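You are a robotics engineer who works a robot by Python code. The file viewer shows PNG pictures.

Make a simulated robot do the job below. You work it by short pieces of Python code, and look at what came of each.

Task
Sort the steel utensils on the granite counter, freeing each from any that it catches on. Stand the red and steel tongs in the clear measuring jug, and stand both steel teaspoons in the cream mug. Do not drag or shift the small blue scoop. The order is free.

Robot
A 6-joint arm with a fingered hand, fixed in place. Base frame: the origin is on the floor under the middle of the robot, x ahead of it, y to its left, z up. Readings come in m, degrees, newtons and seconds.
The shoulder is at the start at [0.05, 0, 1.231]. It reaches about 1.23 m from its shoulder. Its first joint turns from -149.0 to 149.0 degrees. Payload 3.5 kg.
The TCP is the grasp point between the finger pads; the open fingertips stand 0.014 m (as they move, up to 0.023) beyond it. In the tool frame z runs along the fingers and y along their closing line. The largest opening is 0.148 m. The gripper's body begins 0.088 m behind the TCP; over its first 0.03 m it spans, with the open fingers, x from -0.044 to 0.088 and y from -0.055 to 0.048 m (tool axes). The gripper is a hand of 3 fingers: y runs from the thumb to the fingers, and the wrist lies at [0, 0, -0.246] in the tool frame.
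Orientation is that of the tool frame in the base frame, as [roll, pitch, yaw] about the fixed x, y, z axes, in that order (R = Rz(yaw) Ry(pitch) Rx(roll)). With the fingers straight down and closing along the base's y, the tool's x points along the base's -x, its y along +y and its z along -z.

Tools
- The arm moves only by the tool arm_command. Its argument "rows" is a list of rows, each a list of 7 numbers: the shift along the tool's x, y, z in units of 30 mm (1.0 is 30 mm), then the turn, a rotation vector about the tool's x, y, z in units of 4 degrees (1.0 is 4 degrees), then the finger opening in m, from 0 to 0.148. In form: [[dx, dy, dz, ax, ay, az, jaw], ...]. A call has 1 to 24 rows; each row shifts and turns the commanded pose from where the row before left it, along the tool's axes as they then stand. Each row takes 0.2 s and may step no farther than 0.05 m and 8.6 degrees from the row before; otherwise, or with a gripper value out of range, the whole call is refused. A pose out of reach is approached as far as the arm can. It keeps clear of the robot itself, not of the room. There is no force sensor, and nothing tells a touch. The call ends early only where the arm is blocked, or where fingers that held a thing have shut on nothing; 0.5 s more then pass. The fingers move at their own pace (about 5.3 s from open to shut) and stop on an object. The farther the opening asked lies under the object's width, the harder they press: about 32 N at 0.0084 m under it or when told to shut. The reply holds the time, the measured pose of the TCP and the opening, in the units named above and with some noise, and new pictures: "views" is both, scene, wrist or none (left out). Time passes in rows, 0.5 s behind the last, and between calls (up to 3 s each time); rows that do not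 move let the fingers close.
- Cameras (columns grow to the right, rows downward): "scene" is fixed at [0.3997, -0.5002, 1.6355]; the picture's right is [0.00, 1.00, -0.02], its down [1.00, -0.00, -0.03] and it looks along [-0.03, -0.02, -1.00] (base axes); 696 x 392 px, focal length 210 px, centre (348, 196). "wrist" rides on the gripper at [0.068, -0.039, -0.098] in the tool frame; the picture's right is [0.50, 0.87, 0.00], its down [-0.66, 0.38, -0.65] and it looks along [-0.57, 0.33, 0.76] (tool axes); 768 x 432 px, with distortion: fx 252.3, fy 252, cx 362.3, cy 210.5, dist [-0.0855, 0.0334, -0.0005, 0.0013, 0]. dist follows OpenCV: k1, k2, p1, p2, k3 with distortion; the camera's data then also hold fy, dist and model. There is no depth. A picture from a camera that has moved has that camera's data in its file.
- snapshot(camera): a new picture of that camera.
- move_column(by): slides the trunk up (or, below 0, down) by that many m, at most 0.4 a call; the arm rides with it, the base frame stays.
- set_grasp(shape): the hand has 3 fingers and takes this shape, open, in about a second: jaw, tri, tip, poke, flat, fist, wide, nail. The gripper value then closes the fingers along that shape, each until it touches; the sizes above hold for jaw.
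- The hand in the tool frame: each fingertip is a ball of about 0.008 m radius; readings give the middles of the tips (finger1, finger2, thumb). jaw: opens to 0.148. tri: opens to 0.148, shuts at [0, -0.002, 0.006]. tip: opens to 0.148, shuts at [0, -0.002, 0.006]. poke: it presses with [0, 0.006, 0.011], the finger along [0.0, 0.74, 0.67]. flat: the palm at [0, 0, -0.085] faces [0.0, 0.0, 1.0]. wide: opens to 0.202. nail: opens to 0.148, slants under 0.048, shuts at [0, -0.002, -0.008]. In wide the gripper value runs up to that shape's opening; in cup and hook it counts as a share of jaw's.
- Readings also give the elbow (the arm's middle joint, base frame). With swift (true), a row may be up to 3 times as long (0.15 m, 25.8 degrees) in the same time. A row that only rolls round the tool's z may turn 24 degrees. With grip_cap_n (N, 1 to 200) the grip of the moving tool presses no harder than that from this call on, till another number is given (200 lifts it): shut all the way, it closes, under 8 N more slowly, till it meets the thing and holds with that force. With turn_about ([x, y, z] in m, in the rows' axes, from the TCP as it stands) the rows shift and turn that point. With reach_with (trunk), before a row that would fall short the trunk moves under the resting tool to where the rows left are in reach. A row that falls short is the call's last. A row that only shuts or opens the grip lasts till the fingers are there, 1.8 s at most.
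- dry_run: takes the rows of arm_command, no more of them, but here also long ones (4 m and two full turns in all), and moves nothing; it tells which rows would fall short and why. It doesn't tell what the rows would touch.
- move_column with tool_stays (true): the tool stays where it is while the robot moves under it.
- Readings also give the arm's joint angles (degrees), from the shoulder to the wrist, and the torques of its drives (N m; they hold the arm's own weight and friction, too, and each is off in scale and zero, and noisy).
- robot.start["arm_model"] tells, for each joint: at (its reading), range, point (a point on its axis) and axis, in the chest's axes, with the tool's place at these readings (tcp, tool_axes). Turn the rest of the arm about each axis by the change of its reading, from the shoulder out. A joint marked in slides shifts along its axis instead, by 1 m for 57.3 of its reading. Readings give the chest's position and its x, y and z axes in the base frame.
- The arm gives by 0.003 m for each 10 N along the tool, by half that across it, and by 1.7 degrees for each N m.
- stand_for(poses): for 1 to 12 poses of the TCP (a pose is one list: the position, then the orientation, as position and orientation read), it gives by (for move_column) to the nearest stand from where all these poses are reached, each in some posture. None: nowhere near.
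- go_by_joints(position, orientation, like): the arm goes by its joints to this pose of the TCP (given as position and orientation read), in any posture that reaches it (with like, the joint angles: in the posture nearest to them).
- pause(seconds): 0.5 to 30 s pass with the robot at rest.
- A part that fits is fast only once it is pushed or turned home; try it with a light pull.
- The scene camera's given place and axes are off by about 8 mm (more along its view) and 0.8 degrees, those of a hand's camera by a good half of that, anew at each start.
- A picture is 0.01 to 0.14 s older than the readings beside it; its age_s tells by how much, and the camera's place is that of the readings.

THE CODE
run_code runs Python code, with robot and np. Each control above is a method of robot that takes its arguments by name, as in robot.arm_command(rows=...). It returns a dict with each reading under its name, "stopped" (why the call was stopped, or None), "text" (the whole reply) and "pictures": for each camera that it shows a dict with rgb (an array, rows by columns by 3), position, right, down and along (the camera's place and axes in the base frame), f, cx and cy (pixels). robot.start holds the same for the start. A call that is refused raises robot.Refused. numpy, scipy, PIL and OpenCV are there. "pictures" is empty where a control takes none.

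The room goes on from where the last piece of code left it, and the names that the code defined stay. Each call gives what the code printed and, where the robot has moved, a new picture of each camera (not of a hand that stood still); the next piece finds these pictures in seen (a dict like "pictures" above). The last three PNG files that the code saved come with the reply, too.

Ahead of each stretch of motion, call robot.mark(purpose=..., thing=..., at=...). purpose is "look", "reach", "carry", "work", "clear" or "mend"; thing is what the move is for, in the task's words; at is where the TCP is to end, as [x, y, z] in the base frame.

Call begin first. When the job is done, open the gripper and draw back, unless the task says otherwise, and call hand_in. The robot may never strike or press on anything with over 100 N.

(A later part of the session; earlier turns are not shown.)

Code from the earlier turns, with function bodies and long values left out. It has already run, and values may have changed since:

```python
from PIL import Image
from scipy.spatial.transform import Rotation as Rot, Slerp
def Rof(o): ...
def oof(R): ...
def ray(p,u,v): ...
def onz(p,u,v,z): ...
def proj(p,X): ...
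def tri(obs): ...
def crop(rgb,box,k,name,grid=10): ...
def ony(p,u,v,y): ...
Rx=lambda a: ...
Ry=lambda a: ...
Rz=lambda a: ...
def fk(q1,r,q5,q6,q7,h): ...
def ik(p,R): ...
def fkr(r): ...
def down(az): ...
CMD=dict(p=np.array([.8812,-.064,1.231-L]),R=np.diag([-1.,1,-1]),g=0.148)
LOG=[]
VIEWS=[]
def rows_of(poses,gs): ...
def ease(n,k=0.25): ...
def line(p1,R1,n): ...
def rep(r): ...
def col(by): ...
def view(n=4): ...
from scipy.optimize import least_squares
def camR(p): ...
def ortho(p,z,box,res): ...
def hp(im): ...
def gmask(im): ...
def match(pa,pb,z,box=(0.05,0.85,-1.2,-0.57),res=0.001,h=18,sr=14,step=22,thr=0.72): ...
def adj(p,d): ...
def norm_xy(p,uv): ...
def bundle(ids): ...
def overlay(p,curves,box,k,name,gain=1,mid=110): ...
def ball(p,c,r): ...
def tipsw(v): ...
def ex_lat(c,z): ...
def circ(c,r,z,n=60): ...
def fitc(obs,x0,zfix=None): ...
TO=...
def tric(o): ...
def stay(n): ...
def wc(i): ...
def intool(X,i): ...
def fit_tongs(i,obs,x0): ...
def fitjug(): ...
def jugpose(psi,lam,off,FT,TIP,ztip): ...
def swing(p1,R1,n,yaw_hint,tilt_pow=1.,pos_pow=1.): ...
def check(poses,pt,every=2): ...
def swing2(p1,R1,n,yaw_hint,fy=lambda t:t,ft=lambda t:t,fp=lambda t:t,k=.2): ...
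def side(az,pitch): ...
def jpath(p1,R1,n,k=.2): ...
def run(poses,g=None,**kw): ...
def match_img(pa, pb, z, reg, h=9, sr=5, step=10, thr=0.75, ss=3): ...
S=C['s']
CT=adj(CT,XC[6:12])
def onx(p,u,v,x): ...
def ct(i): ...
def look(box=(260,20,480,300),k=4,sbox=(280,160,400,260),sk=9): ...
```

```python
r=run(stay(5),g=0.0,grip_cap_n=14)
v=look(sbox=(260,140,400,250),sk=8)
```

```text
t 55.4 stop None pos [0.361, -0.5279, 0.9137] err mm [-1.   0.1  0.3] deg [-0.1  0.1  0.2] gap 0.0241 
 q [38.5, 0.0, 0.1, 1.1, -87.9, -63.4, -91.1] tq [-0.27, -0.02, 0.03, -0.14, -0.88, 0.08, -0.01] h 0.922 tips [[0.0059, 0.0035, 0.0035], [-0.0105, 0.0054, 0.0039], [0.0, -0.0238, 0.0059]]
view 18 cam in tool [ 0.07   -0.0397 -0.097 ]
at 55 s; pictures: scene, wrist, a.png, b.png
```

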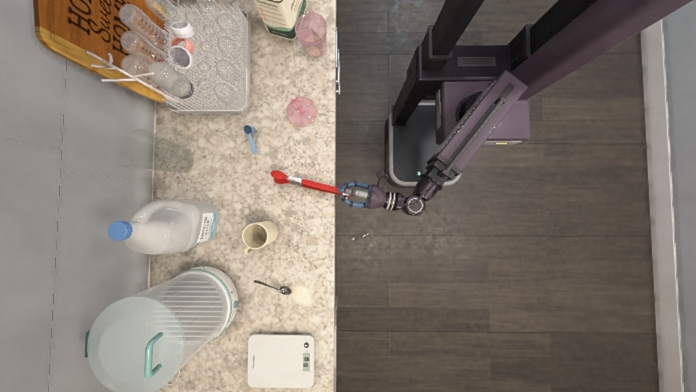

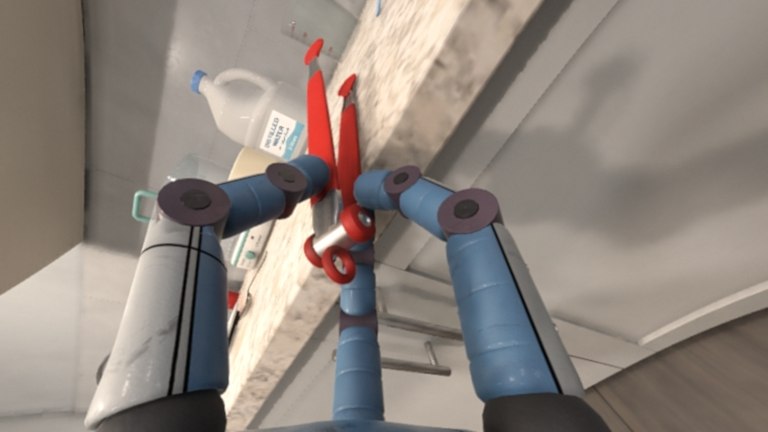

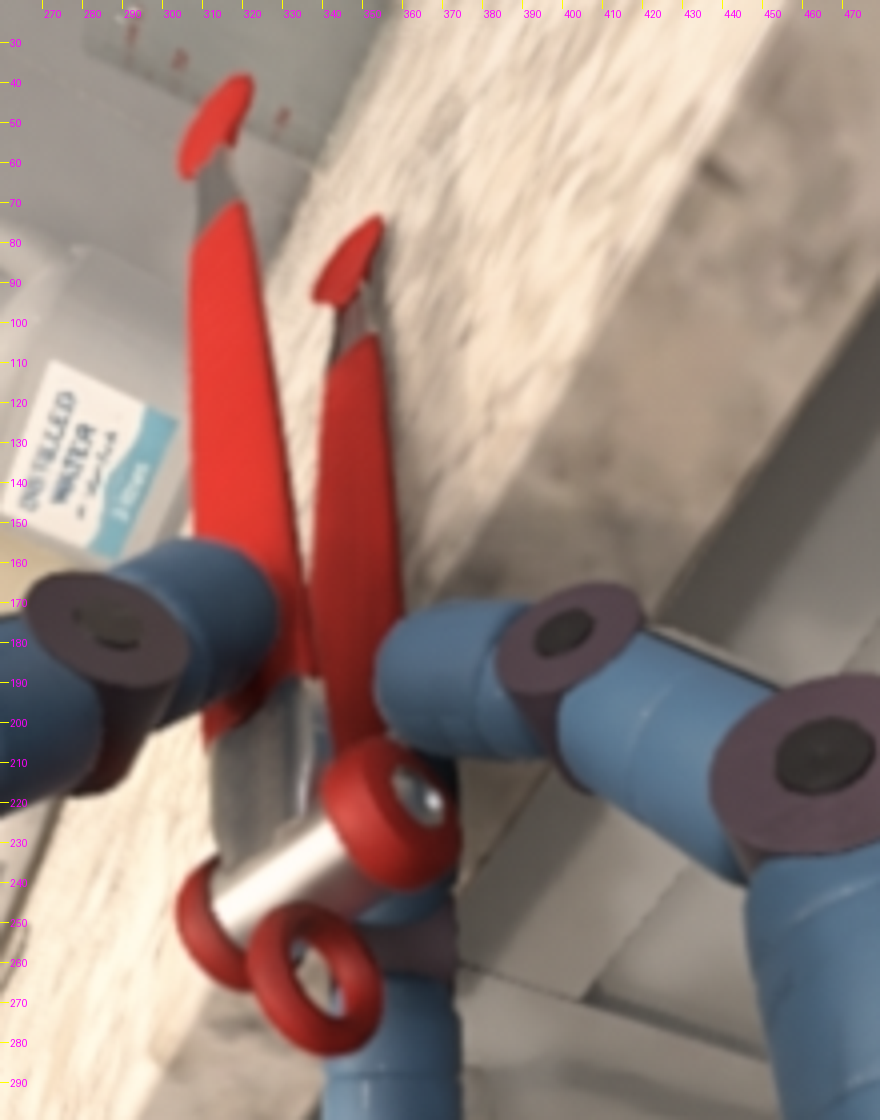

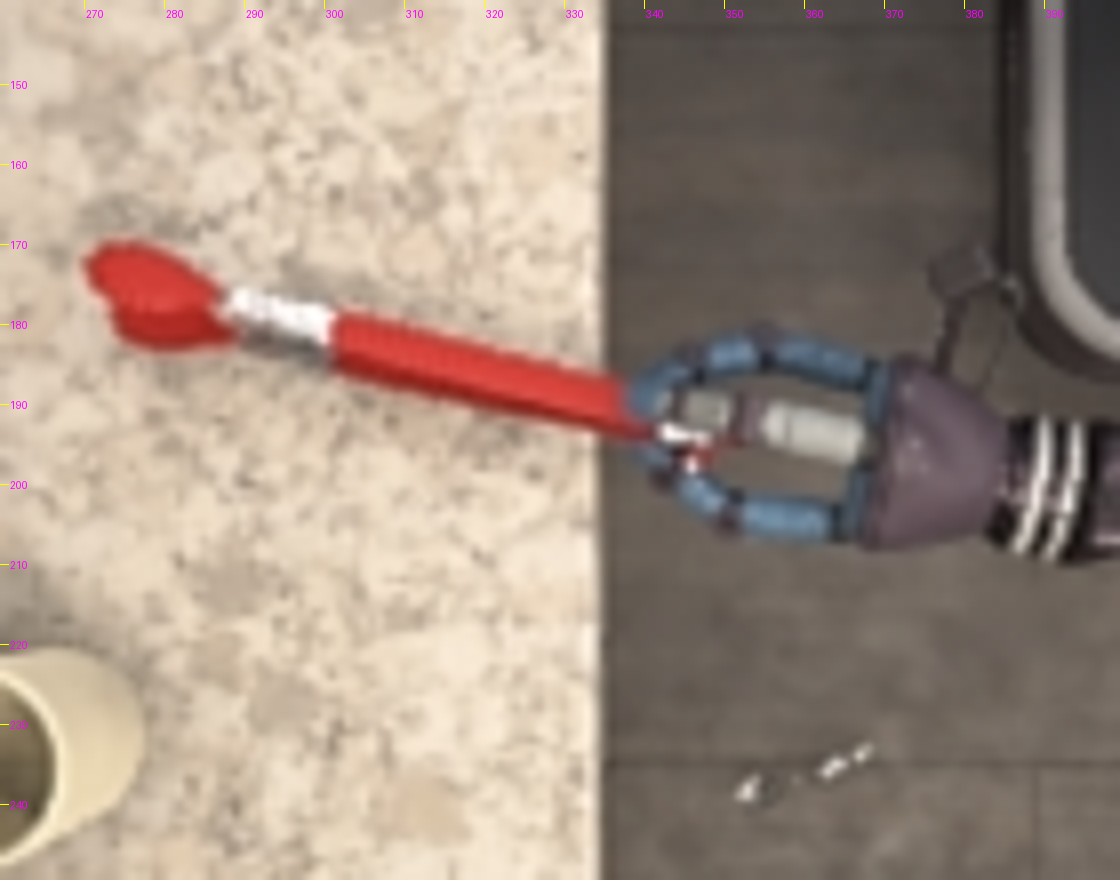

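```python
# frame: x along pin (to the camera side), z along the finger-side arm, y from thumb-side arm to finger-side arm
def tmodel(th):
    Ru=Rx(th)
    return dict(rivet=np.array([.0138,0,0]),far=np.array([-.0115,0,0]),near=np.array([.0115,0,0]),ring=np.array([0,.0012,-.0138]),lb=np.array([0,.0045,.230]),ub=Ru@np.array([0,.0025,.230]),lpe=np.array([0,.0045,.160]),upe=Ru@np.array([0,-.0005,.160]))
def fit2(i,obs,x0=None):
    r=VIEWS[i]['r'];Rt=Rof(r['orientation']);pt=np.array(r['position'])
    def res(x):
        R=Rot.from_rotvec(x[3:6]).as_matrix();m=tmodel(x[6]);o=[]
        for k,c,u_,v_ in obs:
            X=x[:3]+R@m[k]
            o.append((proj(CT,X)[0]-[u_,v_]) if c=='w' else (proj(S,pt+Rt@X)[0]-[u_,v_])*1.5)
        return np.concatenate(o)
    s_=least_squares(res,x0 if x0 is not None else [0,0,-.017,0,0,0,14]);x=s_.x;R=Rot.from_rotvec(x[3:6]).as_matrix()
    print(i,'res',s_.fun.round(1),'\n hinge',x[:3],'rot',np.degrees(x[3:6]).round(1),'open',x[6].round(1))
    print(' tips in tongs frame mm',((np.array(r['fingertips'])-x[:3])@R*1e3).round(1).tolist());return x
x15=fit2(15,[('rivet','w',367,202),('ring','w',352,253.5),('far','w',333,244.5),('lb','w',348.5,88),('ub','w',297.5,61),('lpe','w',351.5,108),('upe','w',301.5,82),('ub','s',277,179),('near','s',347.7,188),('far','s',346.7,194.8)])
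x17=fit2(17,[('rivet','w',364,211.5),('ring','w',344,259.5),('far','w',324.5,247),('lb','w',347.5,86.5),('ub','w',301,50.5),('lpe','w',350,108),('upe','w',304,75),('ub','s',277.5,175.5),('lb','s',281.5,179.5),('far','s',346.5,195.7)])
x18=fit2(18,[('rivet','w',363.5,218),('ring','w',338,264),('far','w',318.5,249),('lb','w',346.5,85),('ub','w',313.5,51),('lpe','w',348,107.5),('upe','w',314,75),('ub','s',278.5,174.5),('lb','s',281.5,179),('far','s',346.3,196.5)])
```

```text
15 res [-1.4  1.1 -0.6 -0.6  2.2 -1.2  0.4  1.  -0.3 -1.1 -1.4  0.2  0.5  0.9
  2.4 -1.   0.7 -0.2  0.6 -0.6] 
 hinge [ 0.0004 -0.0036 -0.0189] rot [ 1.9 -2.6  1.2] open 15.1
 tips in tongs frame mm [[28.5, 19.9, 22.7], [-28.0, 21.6, 25.3], [-0.2, -28.0, 25.2]]
17 res [-1.3  0.9 -0.2 -0.6  1.8 -1.   0.6  0.6 -0.3 -0.6 -1.7 -0.   0.5  0.7
  2.4 -1.   1.3  0.4  0.1 -0.3] 
 hinge [-0.0041 -0.0042 -0.0185] rot [ 2.  -1.2  9.9] open 14.9
 tips in tongs frame mm [[15.2, 7.1, 21.6], [-4.7, 13.6, 22.8], [1.1, -20.3, 25.0]]
18 res [-1.9  1.   0.8 -0.6  1.1 -1.2  0.5  0.4 -0.4 -0.8 -1.4 -0.2  0.6  1.1
  2.4 -1.   1.4  1.   0.5 -0.6] 
 hinge [-0.0062 -0.0051 -0.0193] rot [ 2.4 -0.4 17.5] open 11.9
 tips in tongs frame mm [[14.5, 5.4, 22.4], [-0.6, 12.2, 22.7], [0.6, -18.7, 25.9]]
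at 55 s; pictures: none, as the robot has not moved
```

```python
r=run(stay(6),g=0.0,grip_cap_n=21)
v=look(sbox=(260,140,400,250),sk=8)
```

```text
t 56.9 stop None pos [0.361, -0.5281, 0.9135] err mm [-1.  -0.1  0.1] deg [-0.1  0.1  0.3] gap 0.0229 
 q [38.5, 0.0, 0.1, 1.1, -87.8, -63.4, -91.1] tq [0.02, -0.06, 0.2, -0.08, -1.01, 0.01, -0.01] h 0.922 tips [[0.0043, 0.002, 0.0022], [-0.0101, 0.0042, 0.0036], [0.0, -0.0223, 0.0043]]
view 19 cam in tool [ 0.07   -0.0395 -0.0968]
at 57 s; pictures: scene, wrist, a.png, b.png
```

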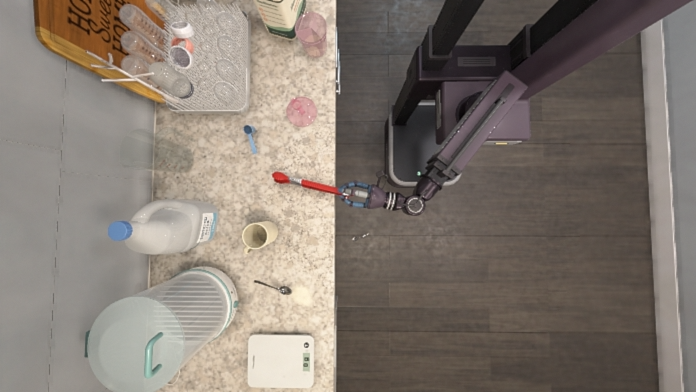

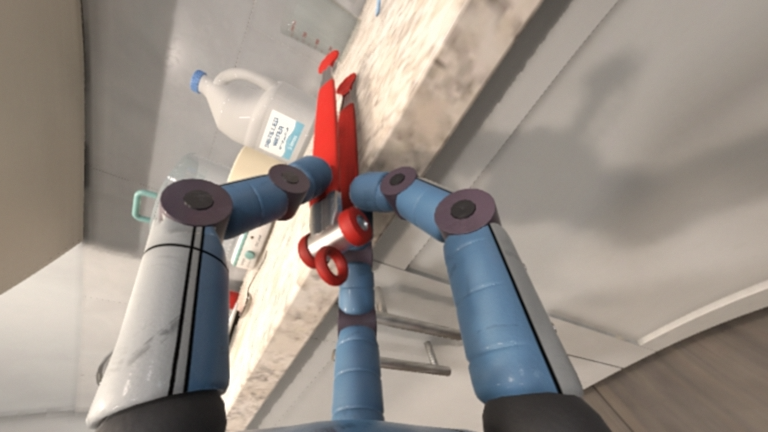

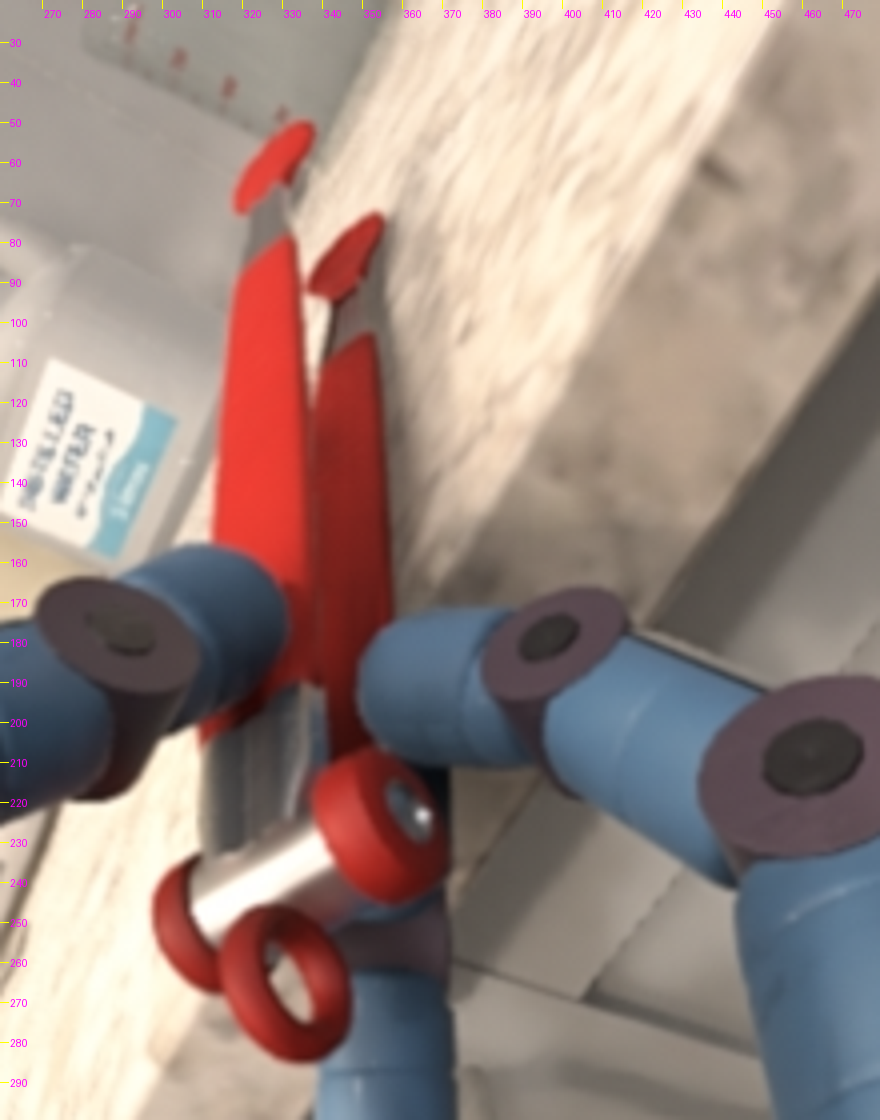

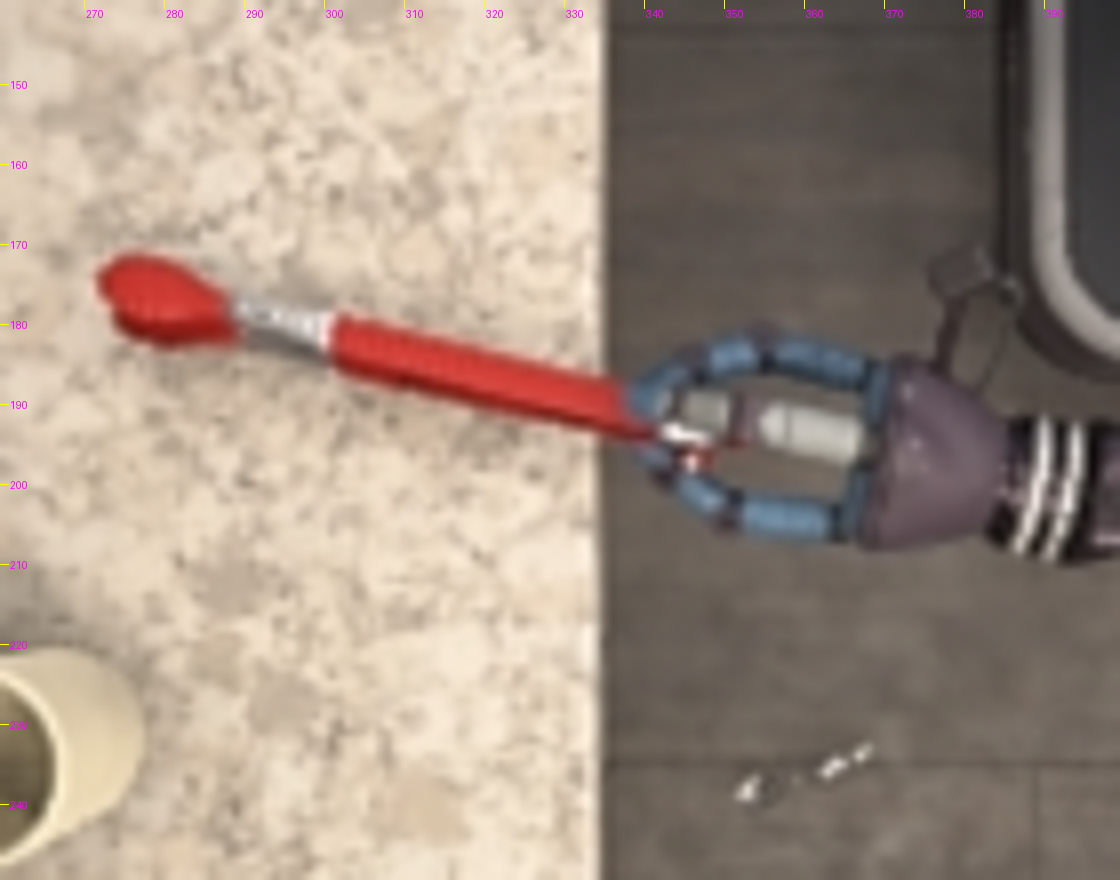

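```python
x19=fit2(19,[('rivet','w',361.5,222),('ring','w',330.5,265),('far','w',312.5,250),('lb','w',346,84),('ub','w',328,61),('lpe','w',347,106),('upe','w',326,82.5),('ub','s',280,175.5),('lb','s',281.5,178.5),('far','s',346.3,196.7)])
r=run(stay(6),g=0.0,grip_cap_n=32)
v=look(sbox=(260,140,400,250),sk=8)
```

```text
19 res [-2.9  0.6  2.4  0.6  0.4 -2.2  0.6 -0.  -0.2 -1.1 -1.5  0.4  0.6  1.2
  1.7 -0.9  1.6  1.4  0.6 -0.7] 
 hinge [-0.0072 -0.0069 -0.0203] rot [ 2.3  0.2 23.2] open 7.4
 tips in tongs frame mm [[14.1, 4.6, 22.2], [1.8, 12.3, 23.4], [0.6, -16.0, 25.2]]
t 58.2 stop None pos [0.3611, -0.5281, 0.9132] err mm [-0.9 -0.1 -0.2] deg [0.  0.1 0.3] gap 0.0218 
 q [38.5, 0.0, 0.1, 1.1, -87.8, -63.4, -91.1] tq [-0.12, -0.04, -0.36, -0.36, -1.05, -0.04, -0.02] h 0.922 tips [[0.0043, 0.0013, 0.0024], [-0.0092, 0.0042, 0.0044], [-0.0002, -0.0205, 0.0045]]
view 20 cam in tool [ 0.0685 -0.0391 -0.0961]
at 58 s; pictures: scene, wrist, a.png, b.png
```

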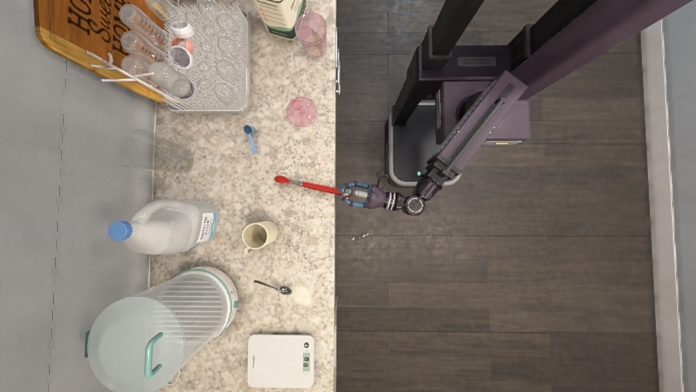

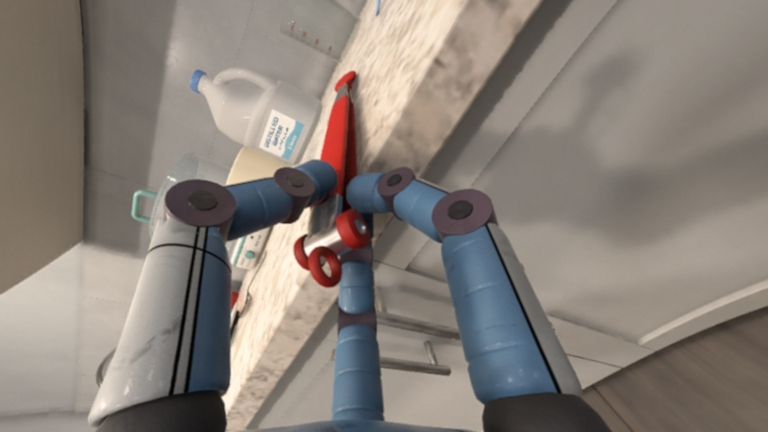

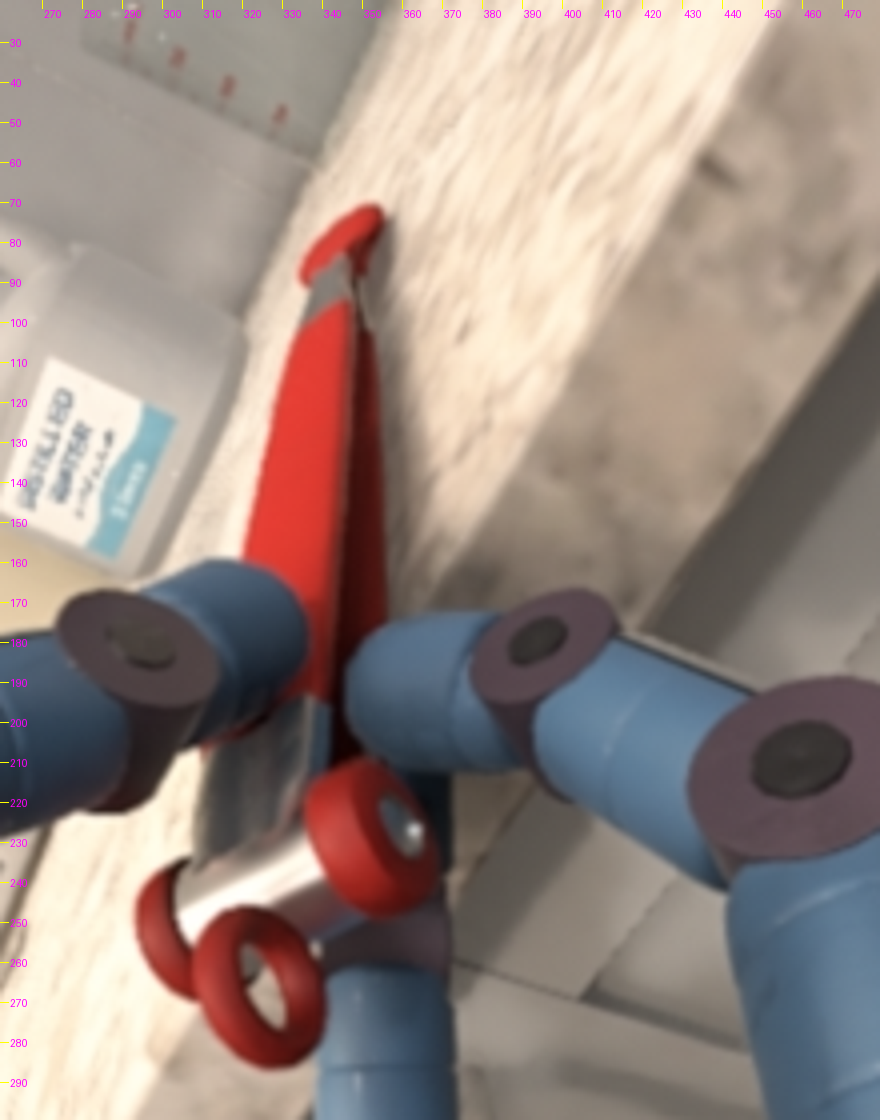

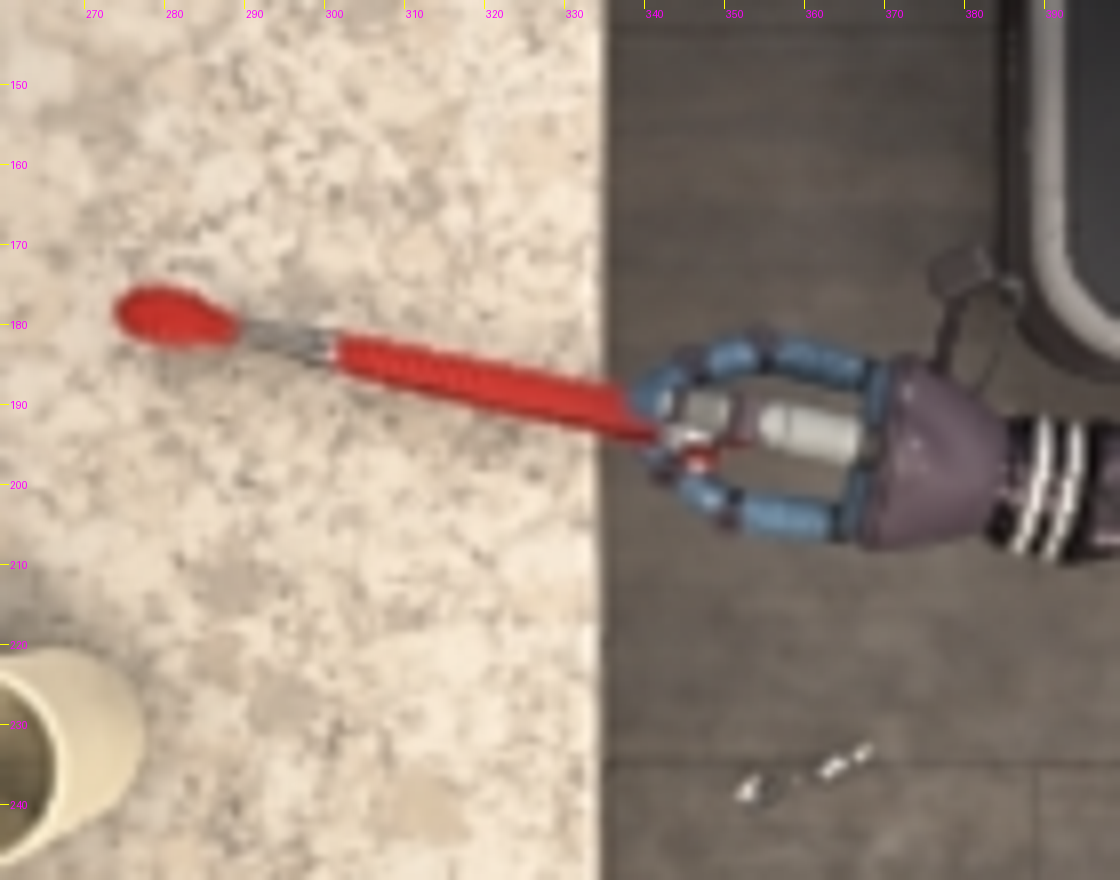

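```python
x20=fit2(20,[('rivet','w',359.5,225.5),('ring','w',324,266),('far','w',308,251),('lb','w',346,83),('ub','w',344.5,80),('upe','w',341,97),('ub','s',281.5,178.7),('far','s',346.3,197)])
r=robot.pause(seconds=6);rep(r)
v=look(sbox=None)
Image.fromarray(np.hstack([crop(VIEWS[i]['rgb'],(280,60,410,300),5,'a.png',10) for i in(20,21)])).save('a.png')
```

```text
20 res [-3.2  0.6  3.7  1.6 -0.9 -3.2  0.8  0.1 -0.4 -1.1 -0.6  2.   1.8 -0.6
  0.9 -1. ] 
 hinge [-0.0078 -0.0084 -0.0212] rot [ 2.1  0.7 28.5] open 0.8
 tips in tongs frame mm [[15.2, 3.7, 23.6], [4.7, 12.7, 25.2], [0.9, -13.3, 26.3]]
t 64.2 stop None pos [0.362, -0.5286, 0.9128] err mm [ 0.  -0.6 -0.6] deg [ 0.1 -0.   0.2] gap 0.0225 
 q [38.5, 0.0, 0.1, 1.1, -87.7, -63.4, -91.2] tq [0.0, -0.04, -0.31, -0.1, -1.15, -0.04, -0.02] h 0.922 tips [[0.0041, 0.0016, 0.0023], [-0.0078, 0.0047, 0.0033], [0.0005, -0.0194, 0.0023]]
view 21 cam in tool [ 0.0685 -0.0389 -0.096 ]
at 64 s; pictures: scene, wrist, a.png
```

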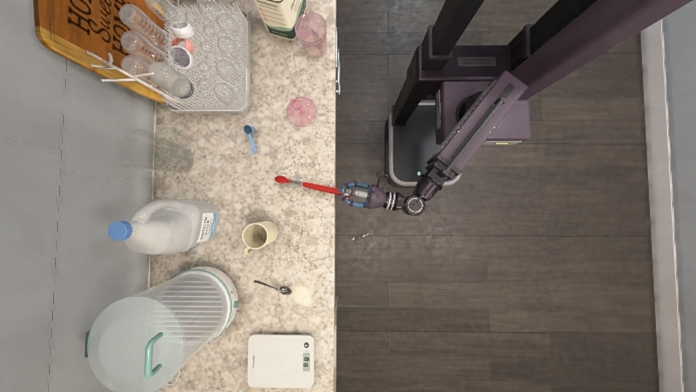

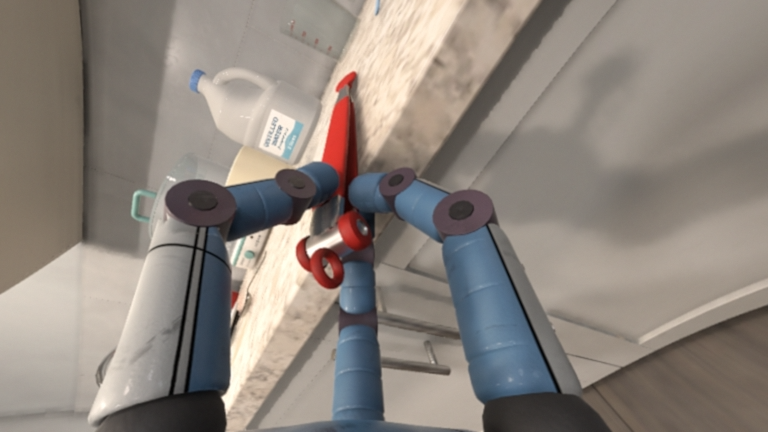

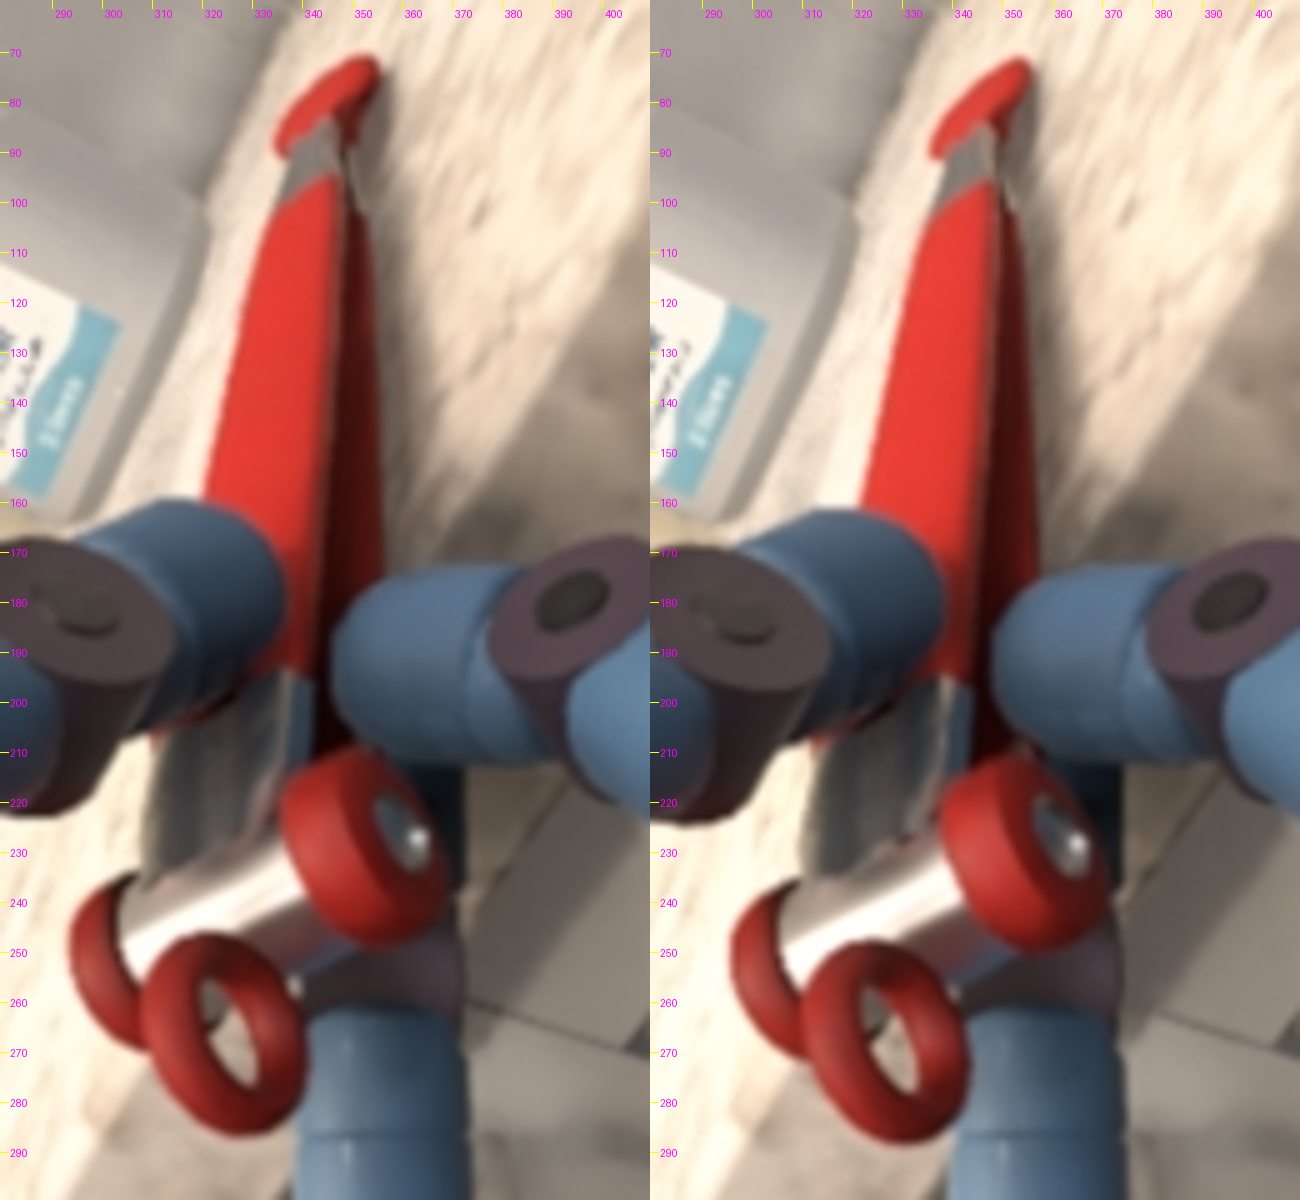

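```python
sc=VIEWS[21]['scene'];red=sc[...,0]-sc[...,1];lum=sc[...,1]
for row in(177,178,179):print(row,red[row,270:279].round(0),lum[row,270:279].round(0))
for c in(273.3,273.8):
    X=onz(S,c,178.2,.918);print(X,intool(X,21),intool(X,20))
T={k:tric(o)[0] for k,o in TO.items()};print(T,np.linalg.norm(T['rivet']-T['tip2']))
print('spoon A',tric([(0,224.3,168.5),(1,404.5,190),(2,550,152)]),tric([(0,260,42),(1,472,63)]))
print([ (r['chest position'][2]+r['trunk travel left (down, up)'][0]).__round__(4) for r in LOG])
print([ round(r['position'][2]+r['trunk travel left (down, up)'][0],4) for r in LOG[:10]])
crop(VIEWS[9]['rgb'],(290,280,340,350),14,'a.png',10)
crop(VIEWS[5]['rgb'],(515,0,650,170),6,'b.png',10)
crop(VIEWS[4]['rgb'],(570,110,768,370),4,'c.png',10)
```

```text
177 [ 18.  18.  18.  23.  38.  64.  91. 109. 118.] [204. 206. 205. 198. 177. 116.  62.  43.  46.]
178 [ 18.  18.  18.  27.  49.  83. 112. 128. 134.] [208. 201. 206. 190. 133.  63.  45.  48.  48.]
179 [ 17.  17.  19.  26.  50.  87. 118. 134. 140.] [205. 197. 201. 184. 144.  74.  44.  46.  48.]
[ 0.3205 -0.7676  0.918 ] [-0.0082 -0.0141  0.242 ] [-0.0088 -0.0133  0.2424]
[ 0.3205 -0.7658  0.918 ] [-0.0078 -0.014   0.2403] [-0.0084 -0.0132  0.2407]
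{'rivet': array([ 0.2846, -0.6787,  0.9375]), 'ring': array([ 0.2848, -0.6656,  0.9256]), 'tip2': array([ 0.3052, -0.9358,  0.9341]), 'tip1': array([ 0.2394, -0.9346,  0.9323]), 'pad1a': array([ 0.2748, -0.6972,  0.9334]), 'pad2a': array([ 0.2919, -0.6978,  0.9314]), 'pad1b': array([ 0.2526, -0.8378,  0.9337]), 'pad2b': array([ 0.3015, -0.8403,  0.9325])} 0.2579084028028902
spoon A (array([ 0.4696, -0.681 ,  0.9125]), [array([0. , 0.2]), array([-0.1, -0.5]), array([0.2, 0.4])]) (array([ 0.3981, -0.5602,  0.9272]), [array([-0. ,  0.6]), array([ 0.1, -0.6])])
[0.4853, 0.4853, 0.4853, 0.4853, 0.4853, 0.4854, 0.4858, 0.4855, 0.485, 0.4842, 0.4854, 0.4854, 0.4857, 0.4855, 0.4856, 0.4857, 0.4857, 0.4857, 0.4838, 0.4838, 0.4838, 0.4848, 0.485, 0.485, 0.485, 0.485, 0.485, 0.485]
[0.24, 0.2387, 0.2388, 0.2382, 0.2394, 0.24, 0.2405, 0.239, 0.2385, 0.2406]
at 64 s; pictures: a.png, b.png, c.png
```

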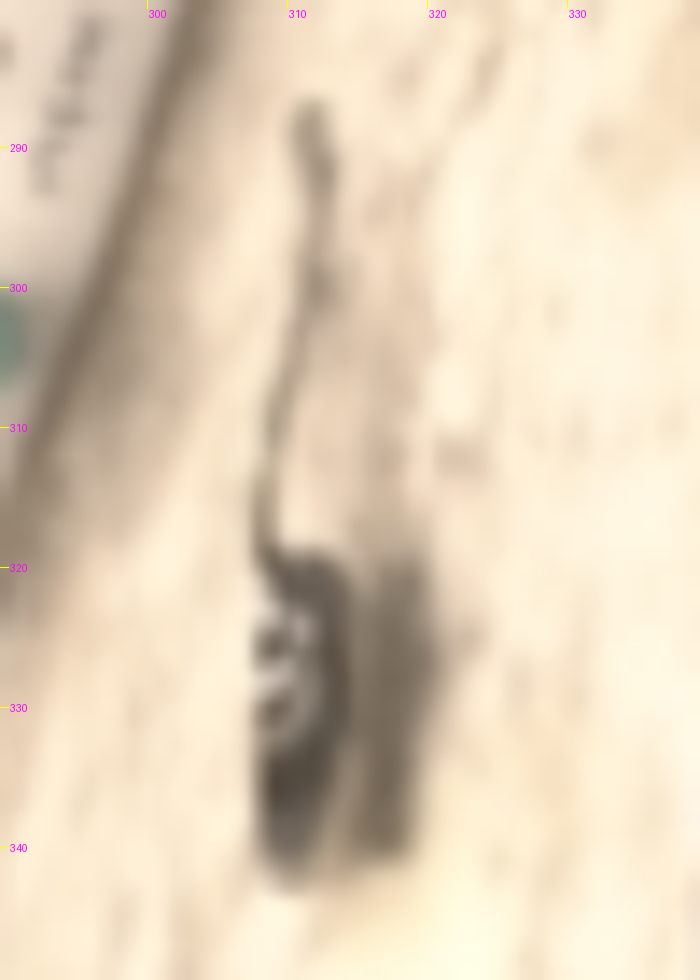

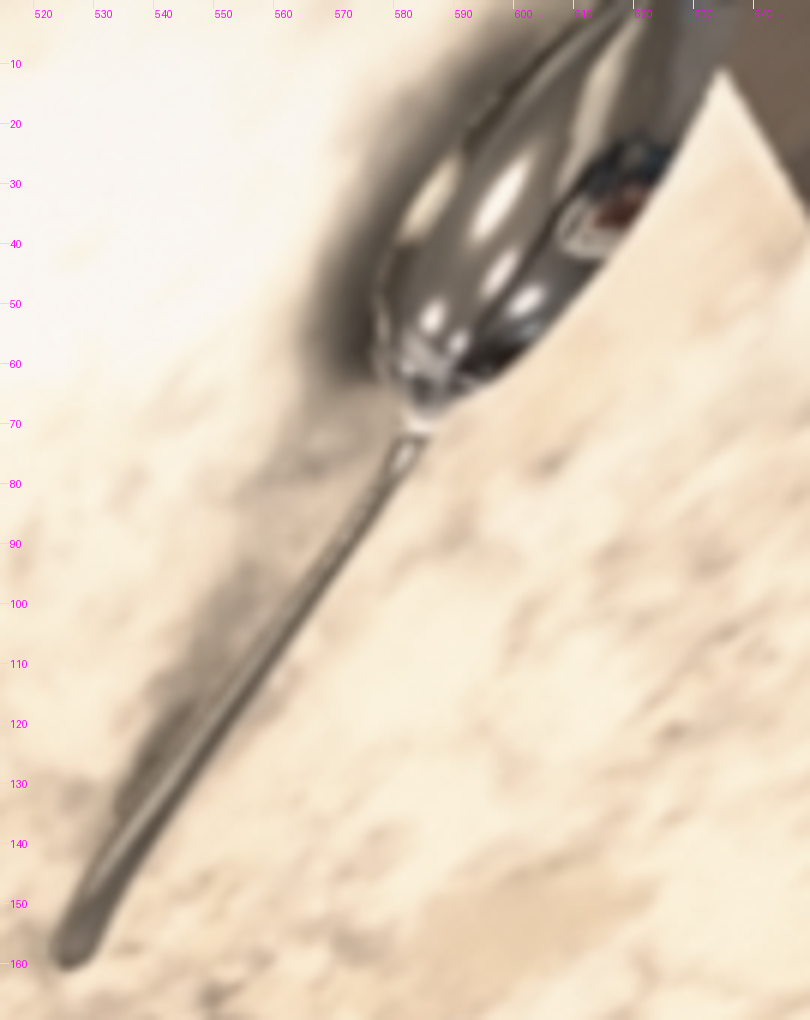

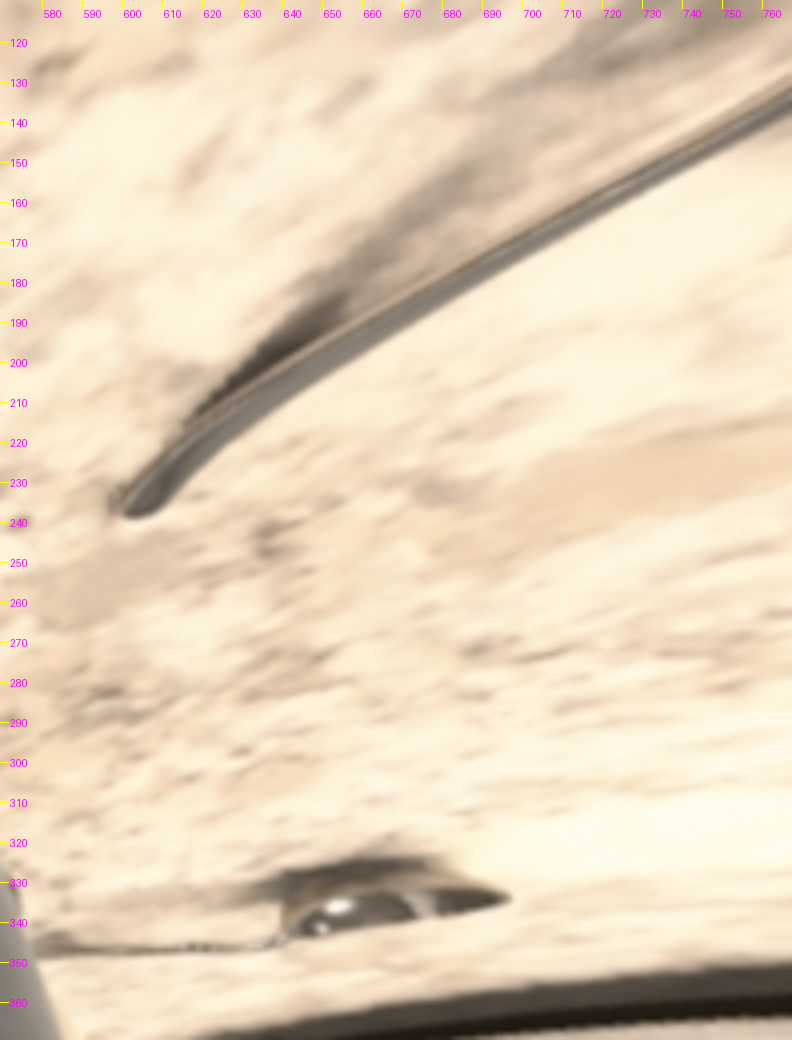

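```python
r=run(stay(6),g=0.0,grip_cap_n=13)
v=look(sbox=None)
Image.fromarray(np.hstack([crop(VIEWS[i]['rgb'],(280,30,410,300),4,'a.png',10) for i in(18,21,22)])).save('a.png')
```

```text
t 65.5 stop None pos [0.3614, -0.5271, 0.9143] err mm [-0.6  0.9  0.9] deg [-0.1  0.   0.1] gap 0.0228 
 q [38.5, 0.0, 0.1, 1.1, -87.9, -63.4, -91.1] tq [0.4, -0.04, 0.07, -0.26, -0.83, -0.04, -0.01] h 0.922 tips [[0.0065, 0.004, 0.0037], [-0.009, 0.0072, 0.0036], [0.0005, -0.0209, 0.004]]
view 22 cam in tool [ 0.0683 -0.0395 -0.0964]
at 66 s; pictures: scene, wrist, a.png
```

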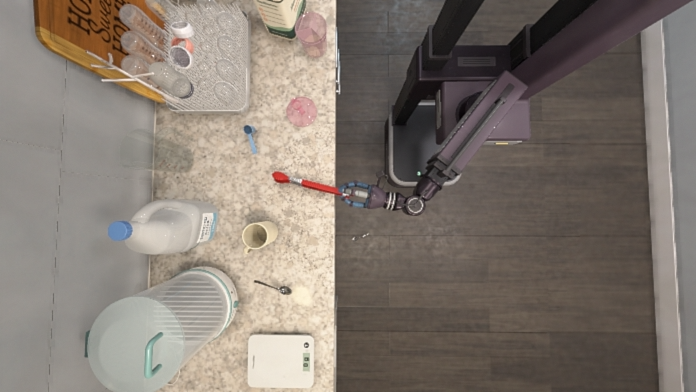

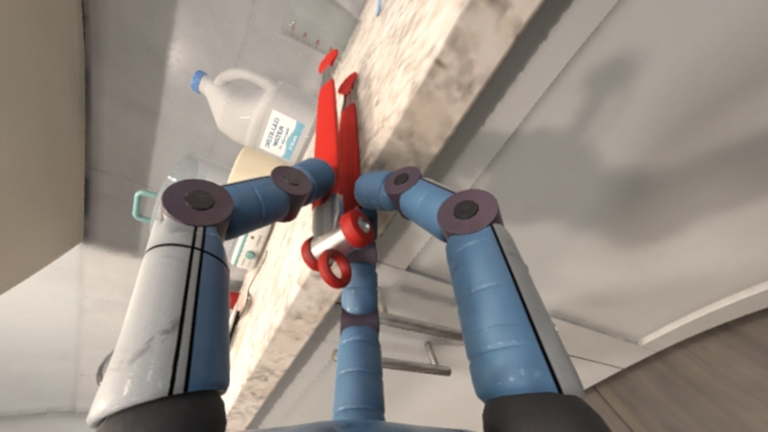

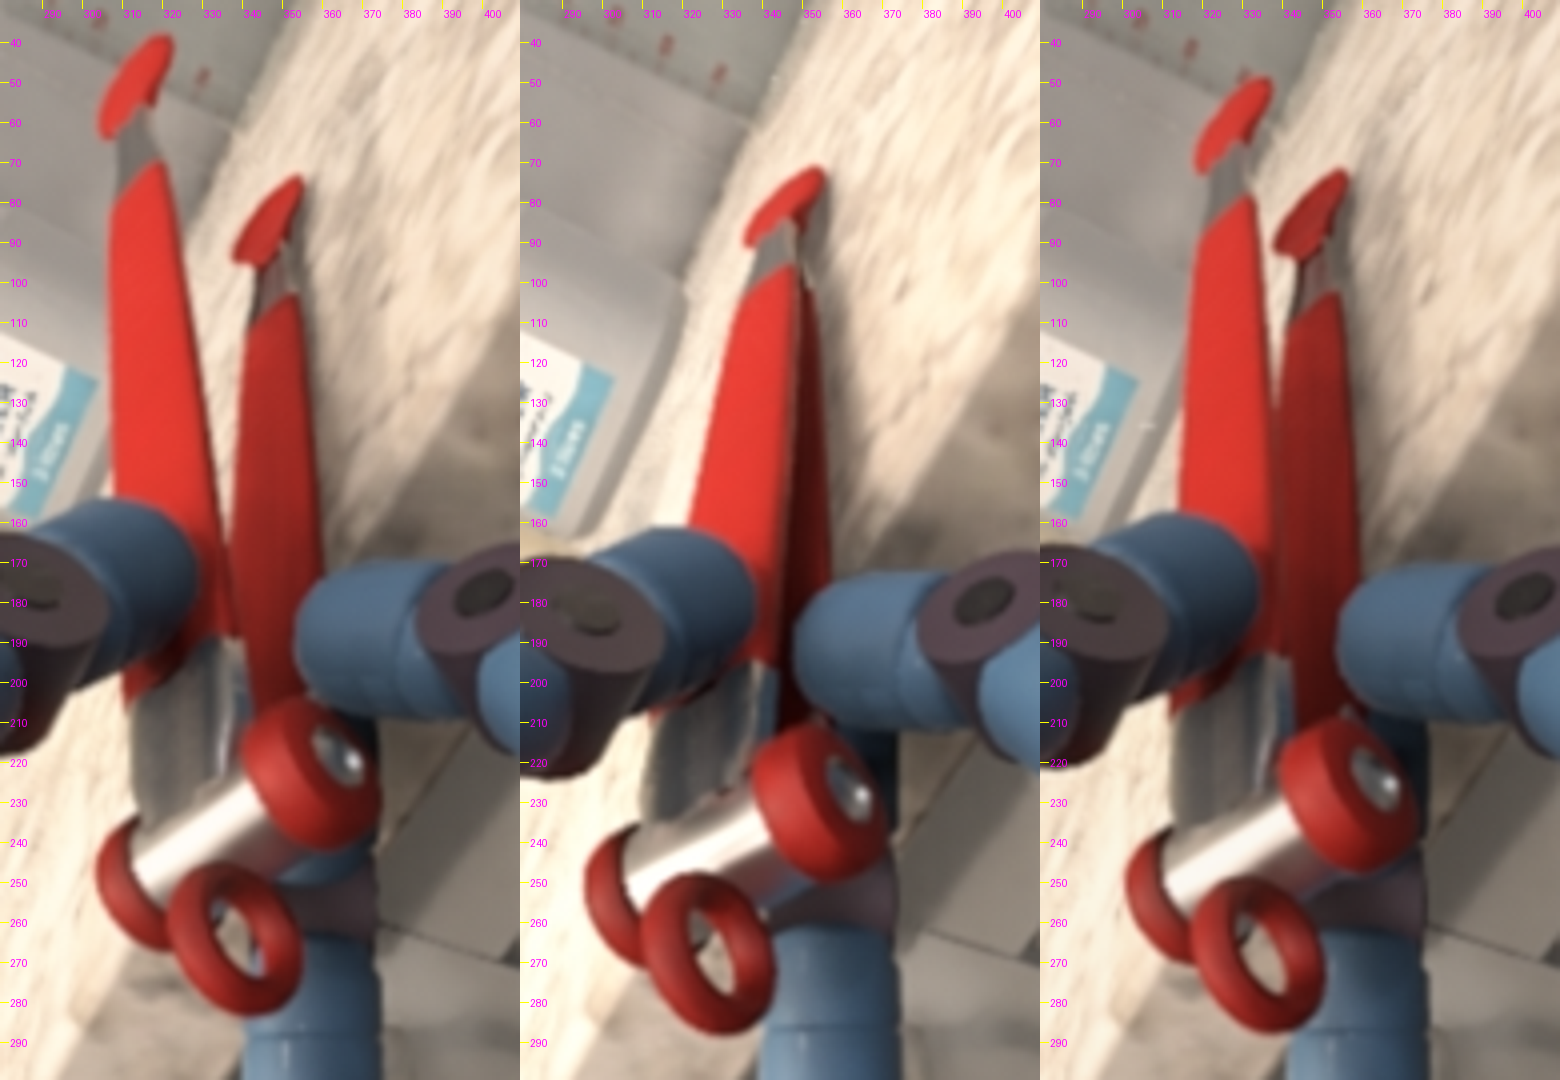

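```python
robot.mark(purpose='mend',thing='red and steel tongs',at=[.36,-.65,1.18])
r=run(stay(5),g=0.0,grip_cap_n=30)
col(0.02)
R3=CMD['R']@Rz(-20)
r=run(line(CMD['p'],R3,5))
col(0.055)
v=look(sbox=(260,140,400,250),sk=8)
```

```text
t 66.9 stop None pos [0.3613, -0.5271, 0.9138] err mm [-0.7  0.9  0.4] deg [-0.   0.   0.2] gap 0.022 
 q [38.5, 0.0, 0.1, 1.1, -87.8, -63.4, -91.1] tq [0.35, -0.02, 0.32, 0.23, -1.07, 0.01, -0.02] h 0.922 tips [[0.0042, 0.0004, 0.002], [-0.0077, 0.0055, 0.0031], [-0.0005, -0.02, 0.0033]]
t 68.0 stop None pos [0.361, -0.527, 0.9321] err mm [-1.   1.  -1.3] deg [0.2 0.1 0.1] gap 0.0222 
 q [38.5, 0.0, 0.1, 1.1, -87.6, -63.4, -91.2] tq [0.2, -0.01, 0.11, -0.17, -1.33, 0.05, -0.01] h 0.9412 tips [[0.003, 0.0011, 0.0001], [-0.0083, 0.0046, 0.0025], [-0.0005, -0.02, 0.0033]]
t 70.1 stop None pos [0.3609, -0.5272, 0.9322] err mm [-1.1  0.8 -1.2] deg [ 0.1 -0.1  0. ] gap 0.0223 
 q [38.5, 0.0, 0.1, 1.1, -87.6, -63.6, -111.0] tq [0.04, -0.04, 0.03, 0.04, -1.28, 0.02, 0.0] h 0.9412 tips [[0.003, 0.0011, 0.0001], [-0.0083, 0.0046, 0.0025], [0.0007, -0.0179, 0.0027]]
t 71.3 stop None pos [0.3603, -0.5278, 0.9878] err mm [-1.7  0.2 -0.6] deg [ 0.  -0.1 -0.2] gap 0.0222 
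 q [38.5, 0.0, 0.1, 1.1, -87.6, -63.5, -110.9] tq [0.28, -0.03, 0.19, 0.16, -1.37, 0.05, 0.03] h 0.9956 tips [[0.003, 0.0011, 0.0001], [-0.0083, 0.0046, 0.0025], [0.0007, -0.0179, 0.0027]]
view 23 cam in tool [ 0.0701 -0.0392 -0.0958]
at 71 s; pictures: scene, wrist, a.png, b.png
```

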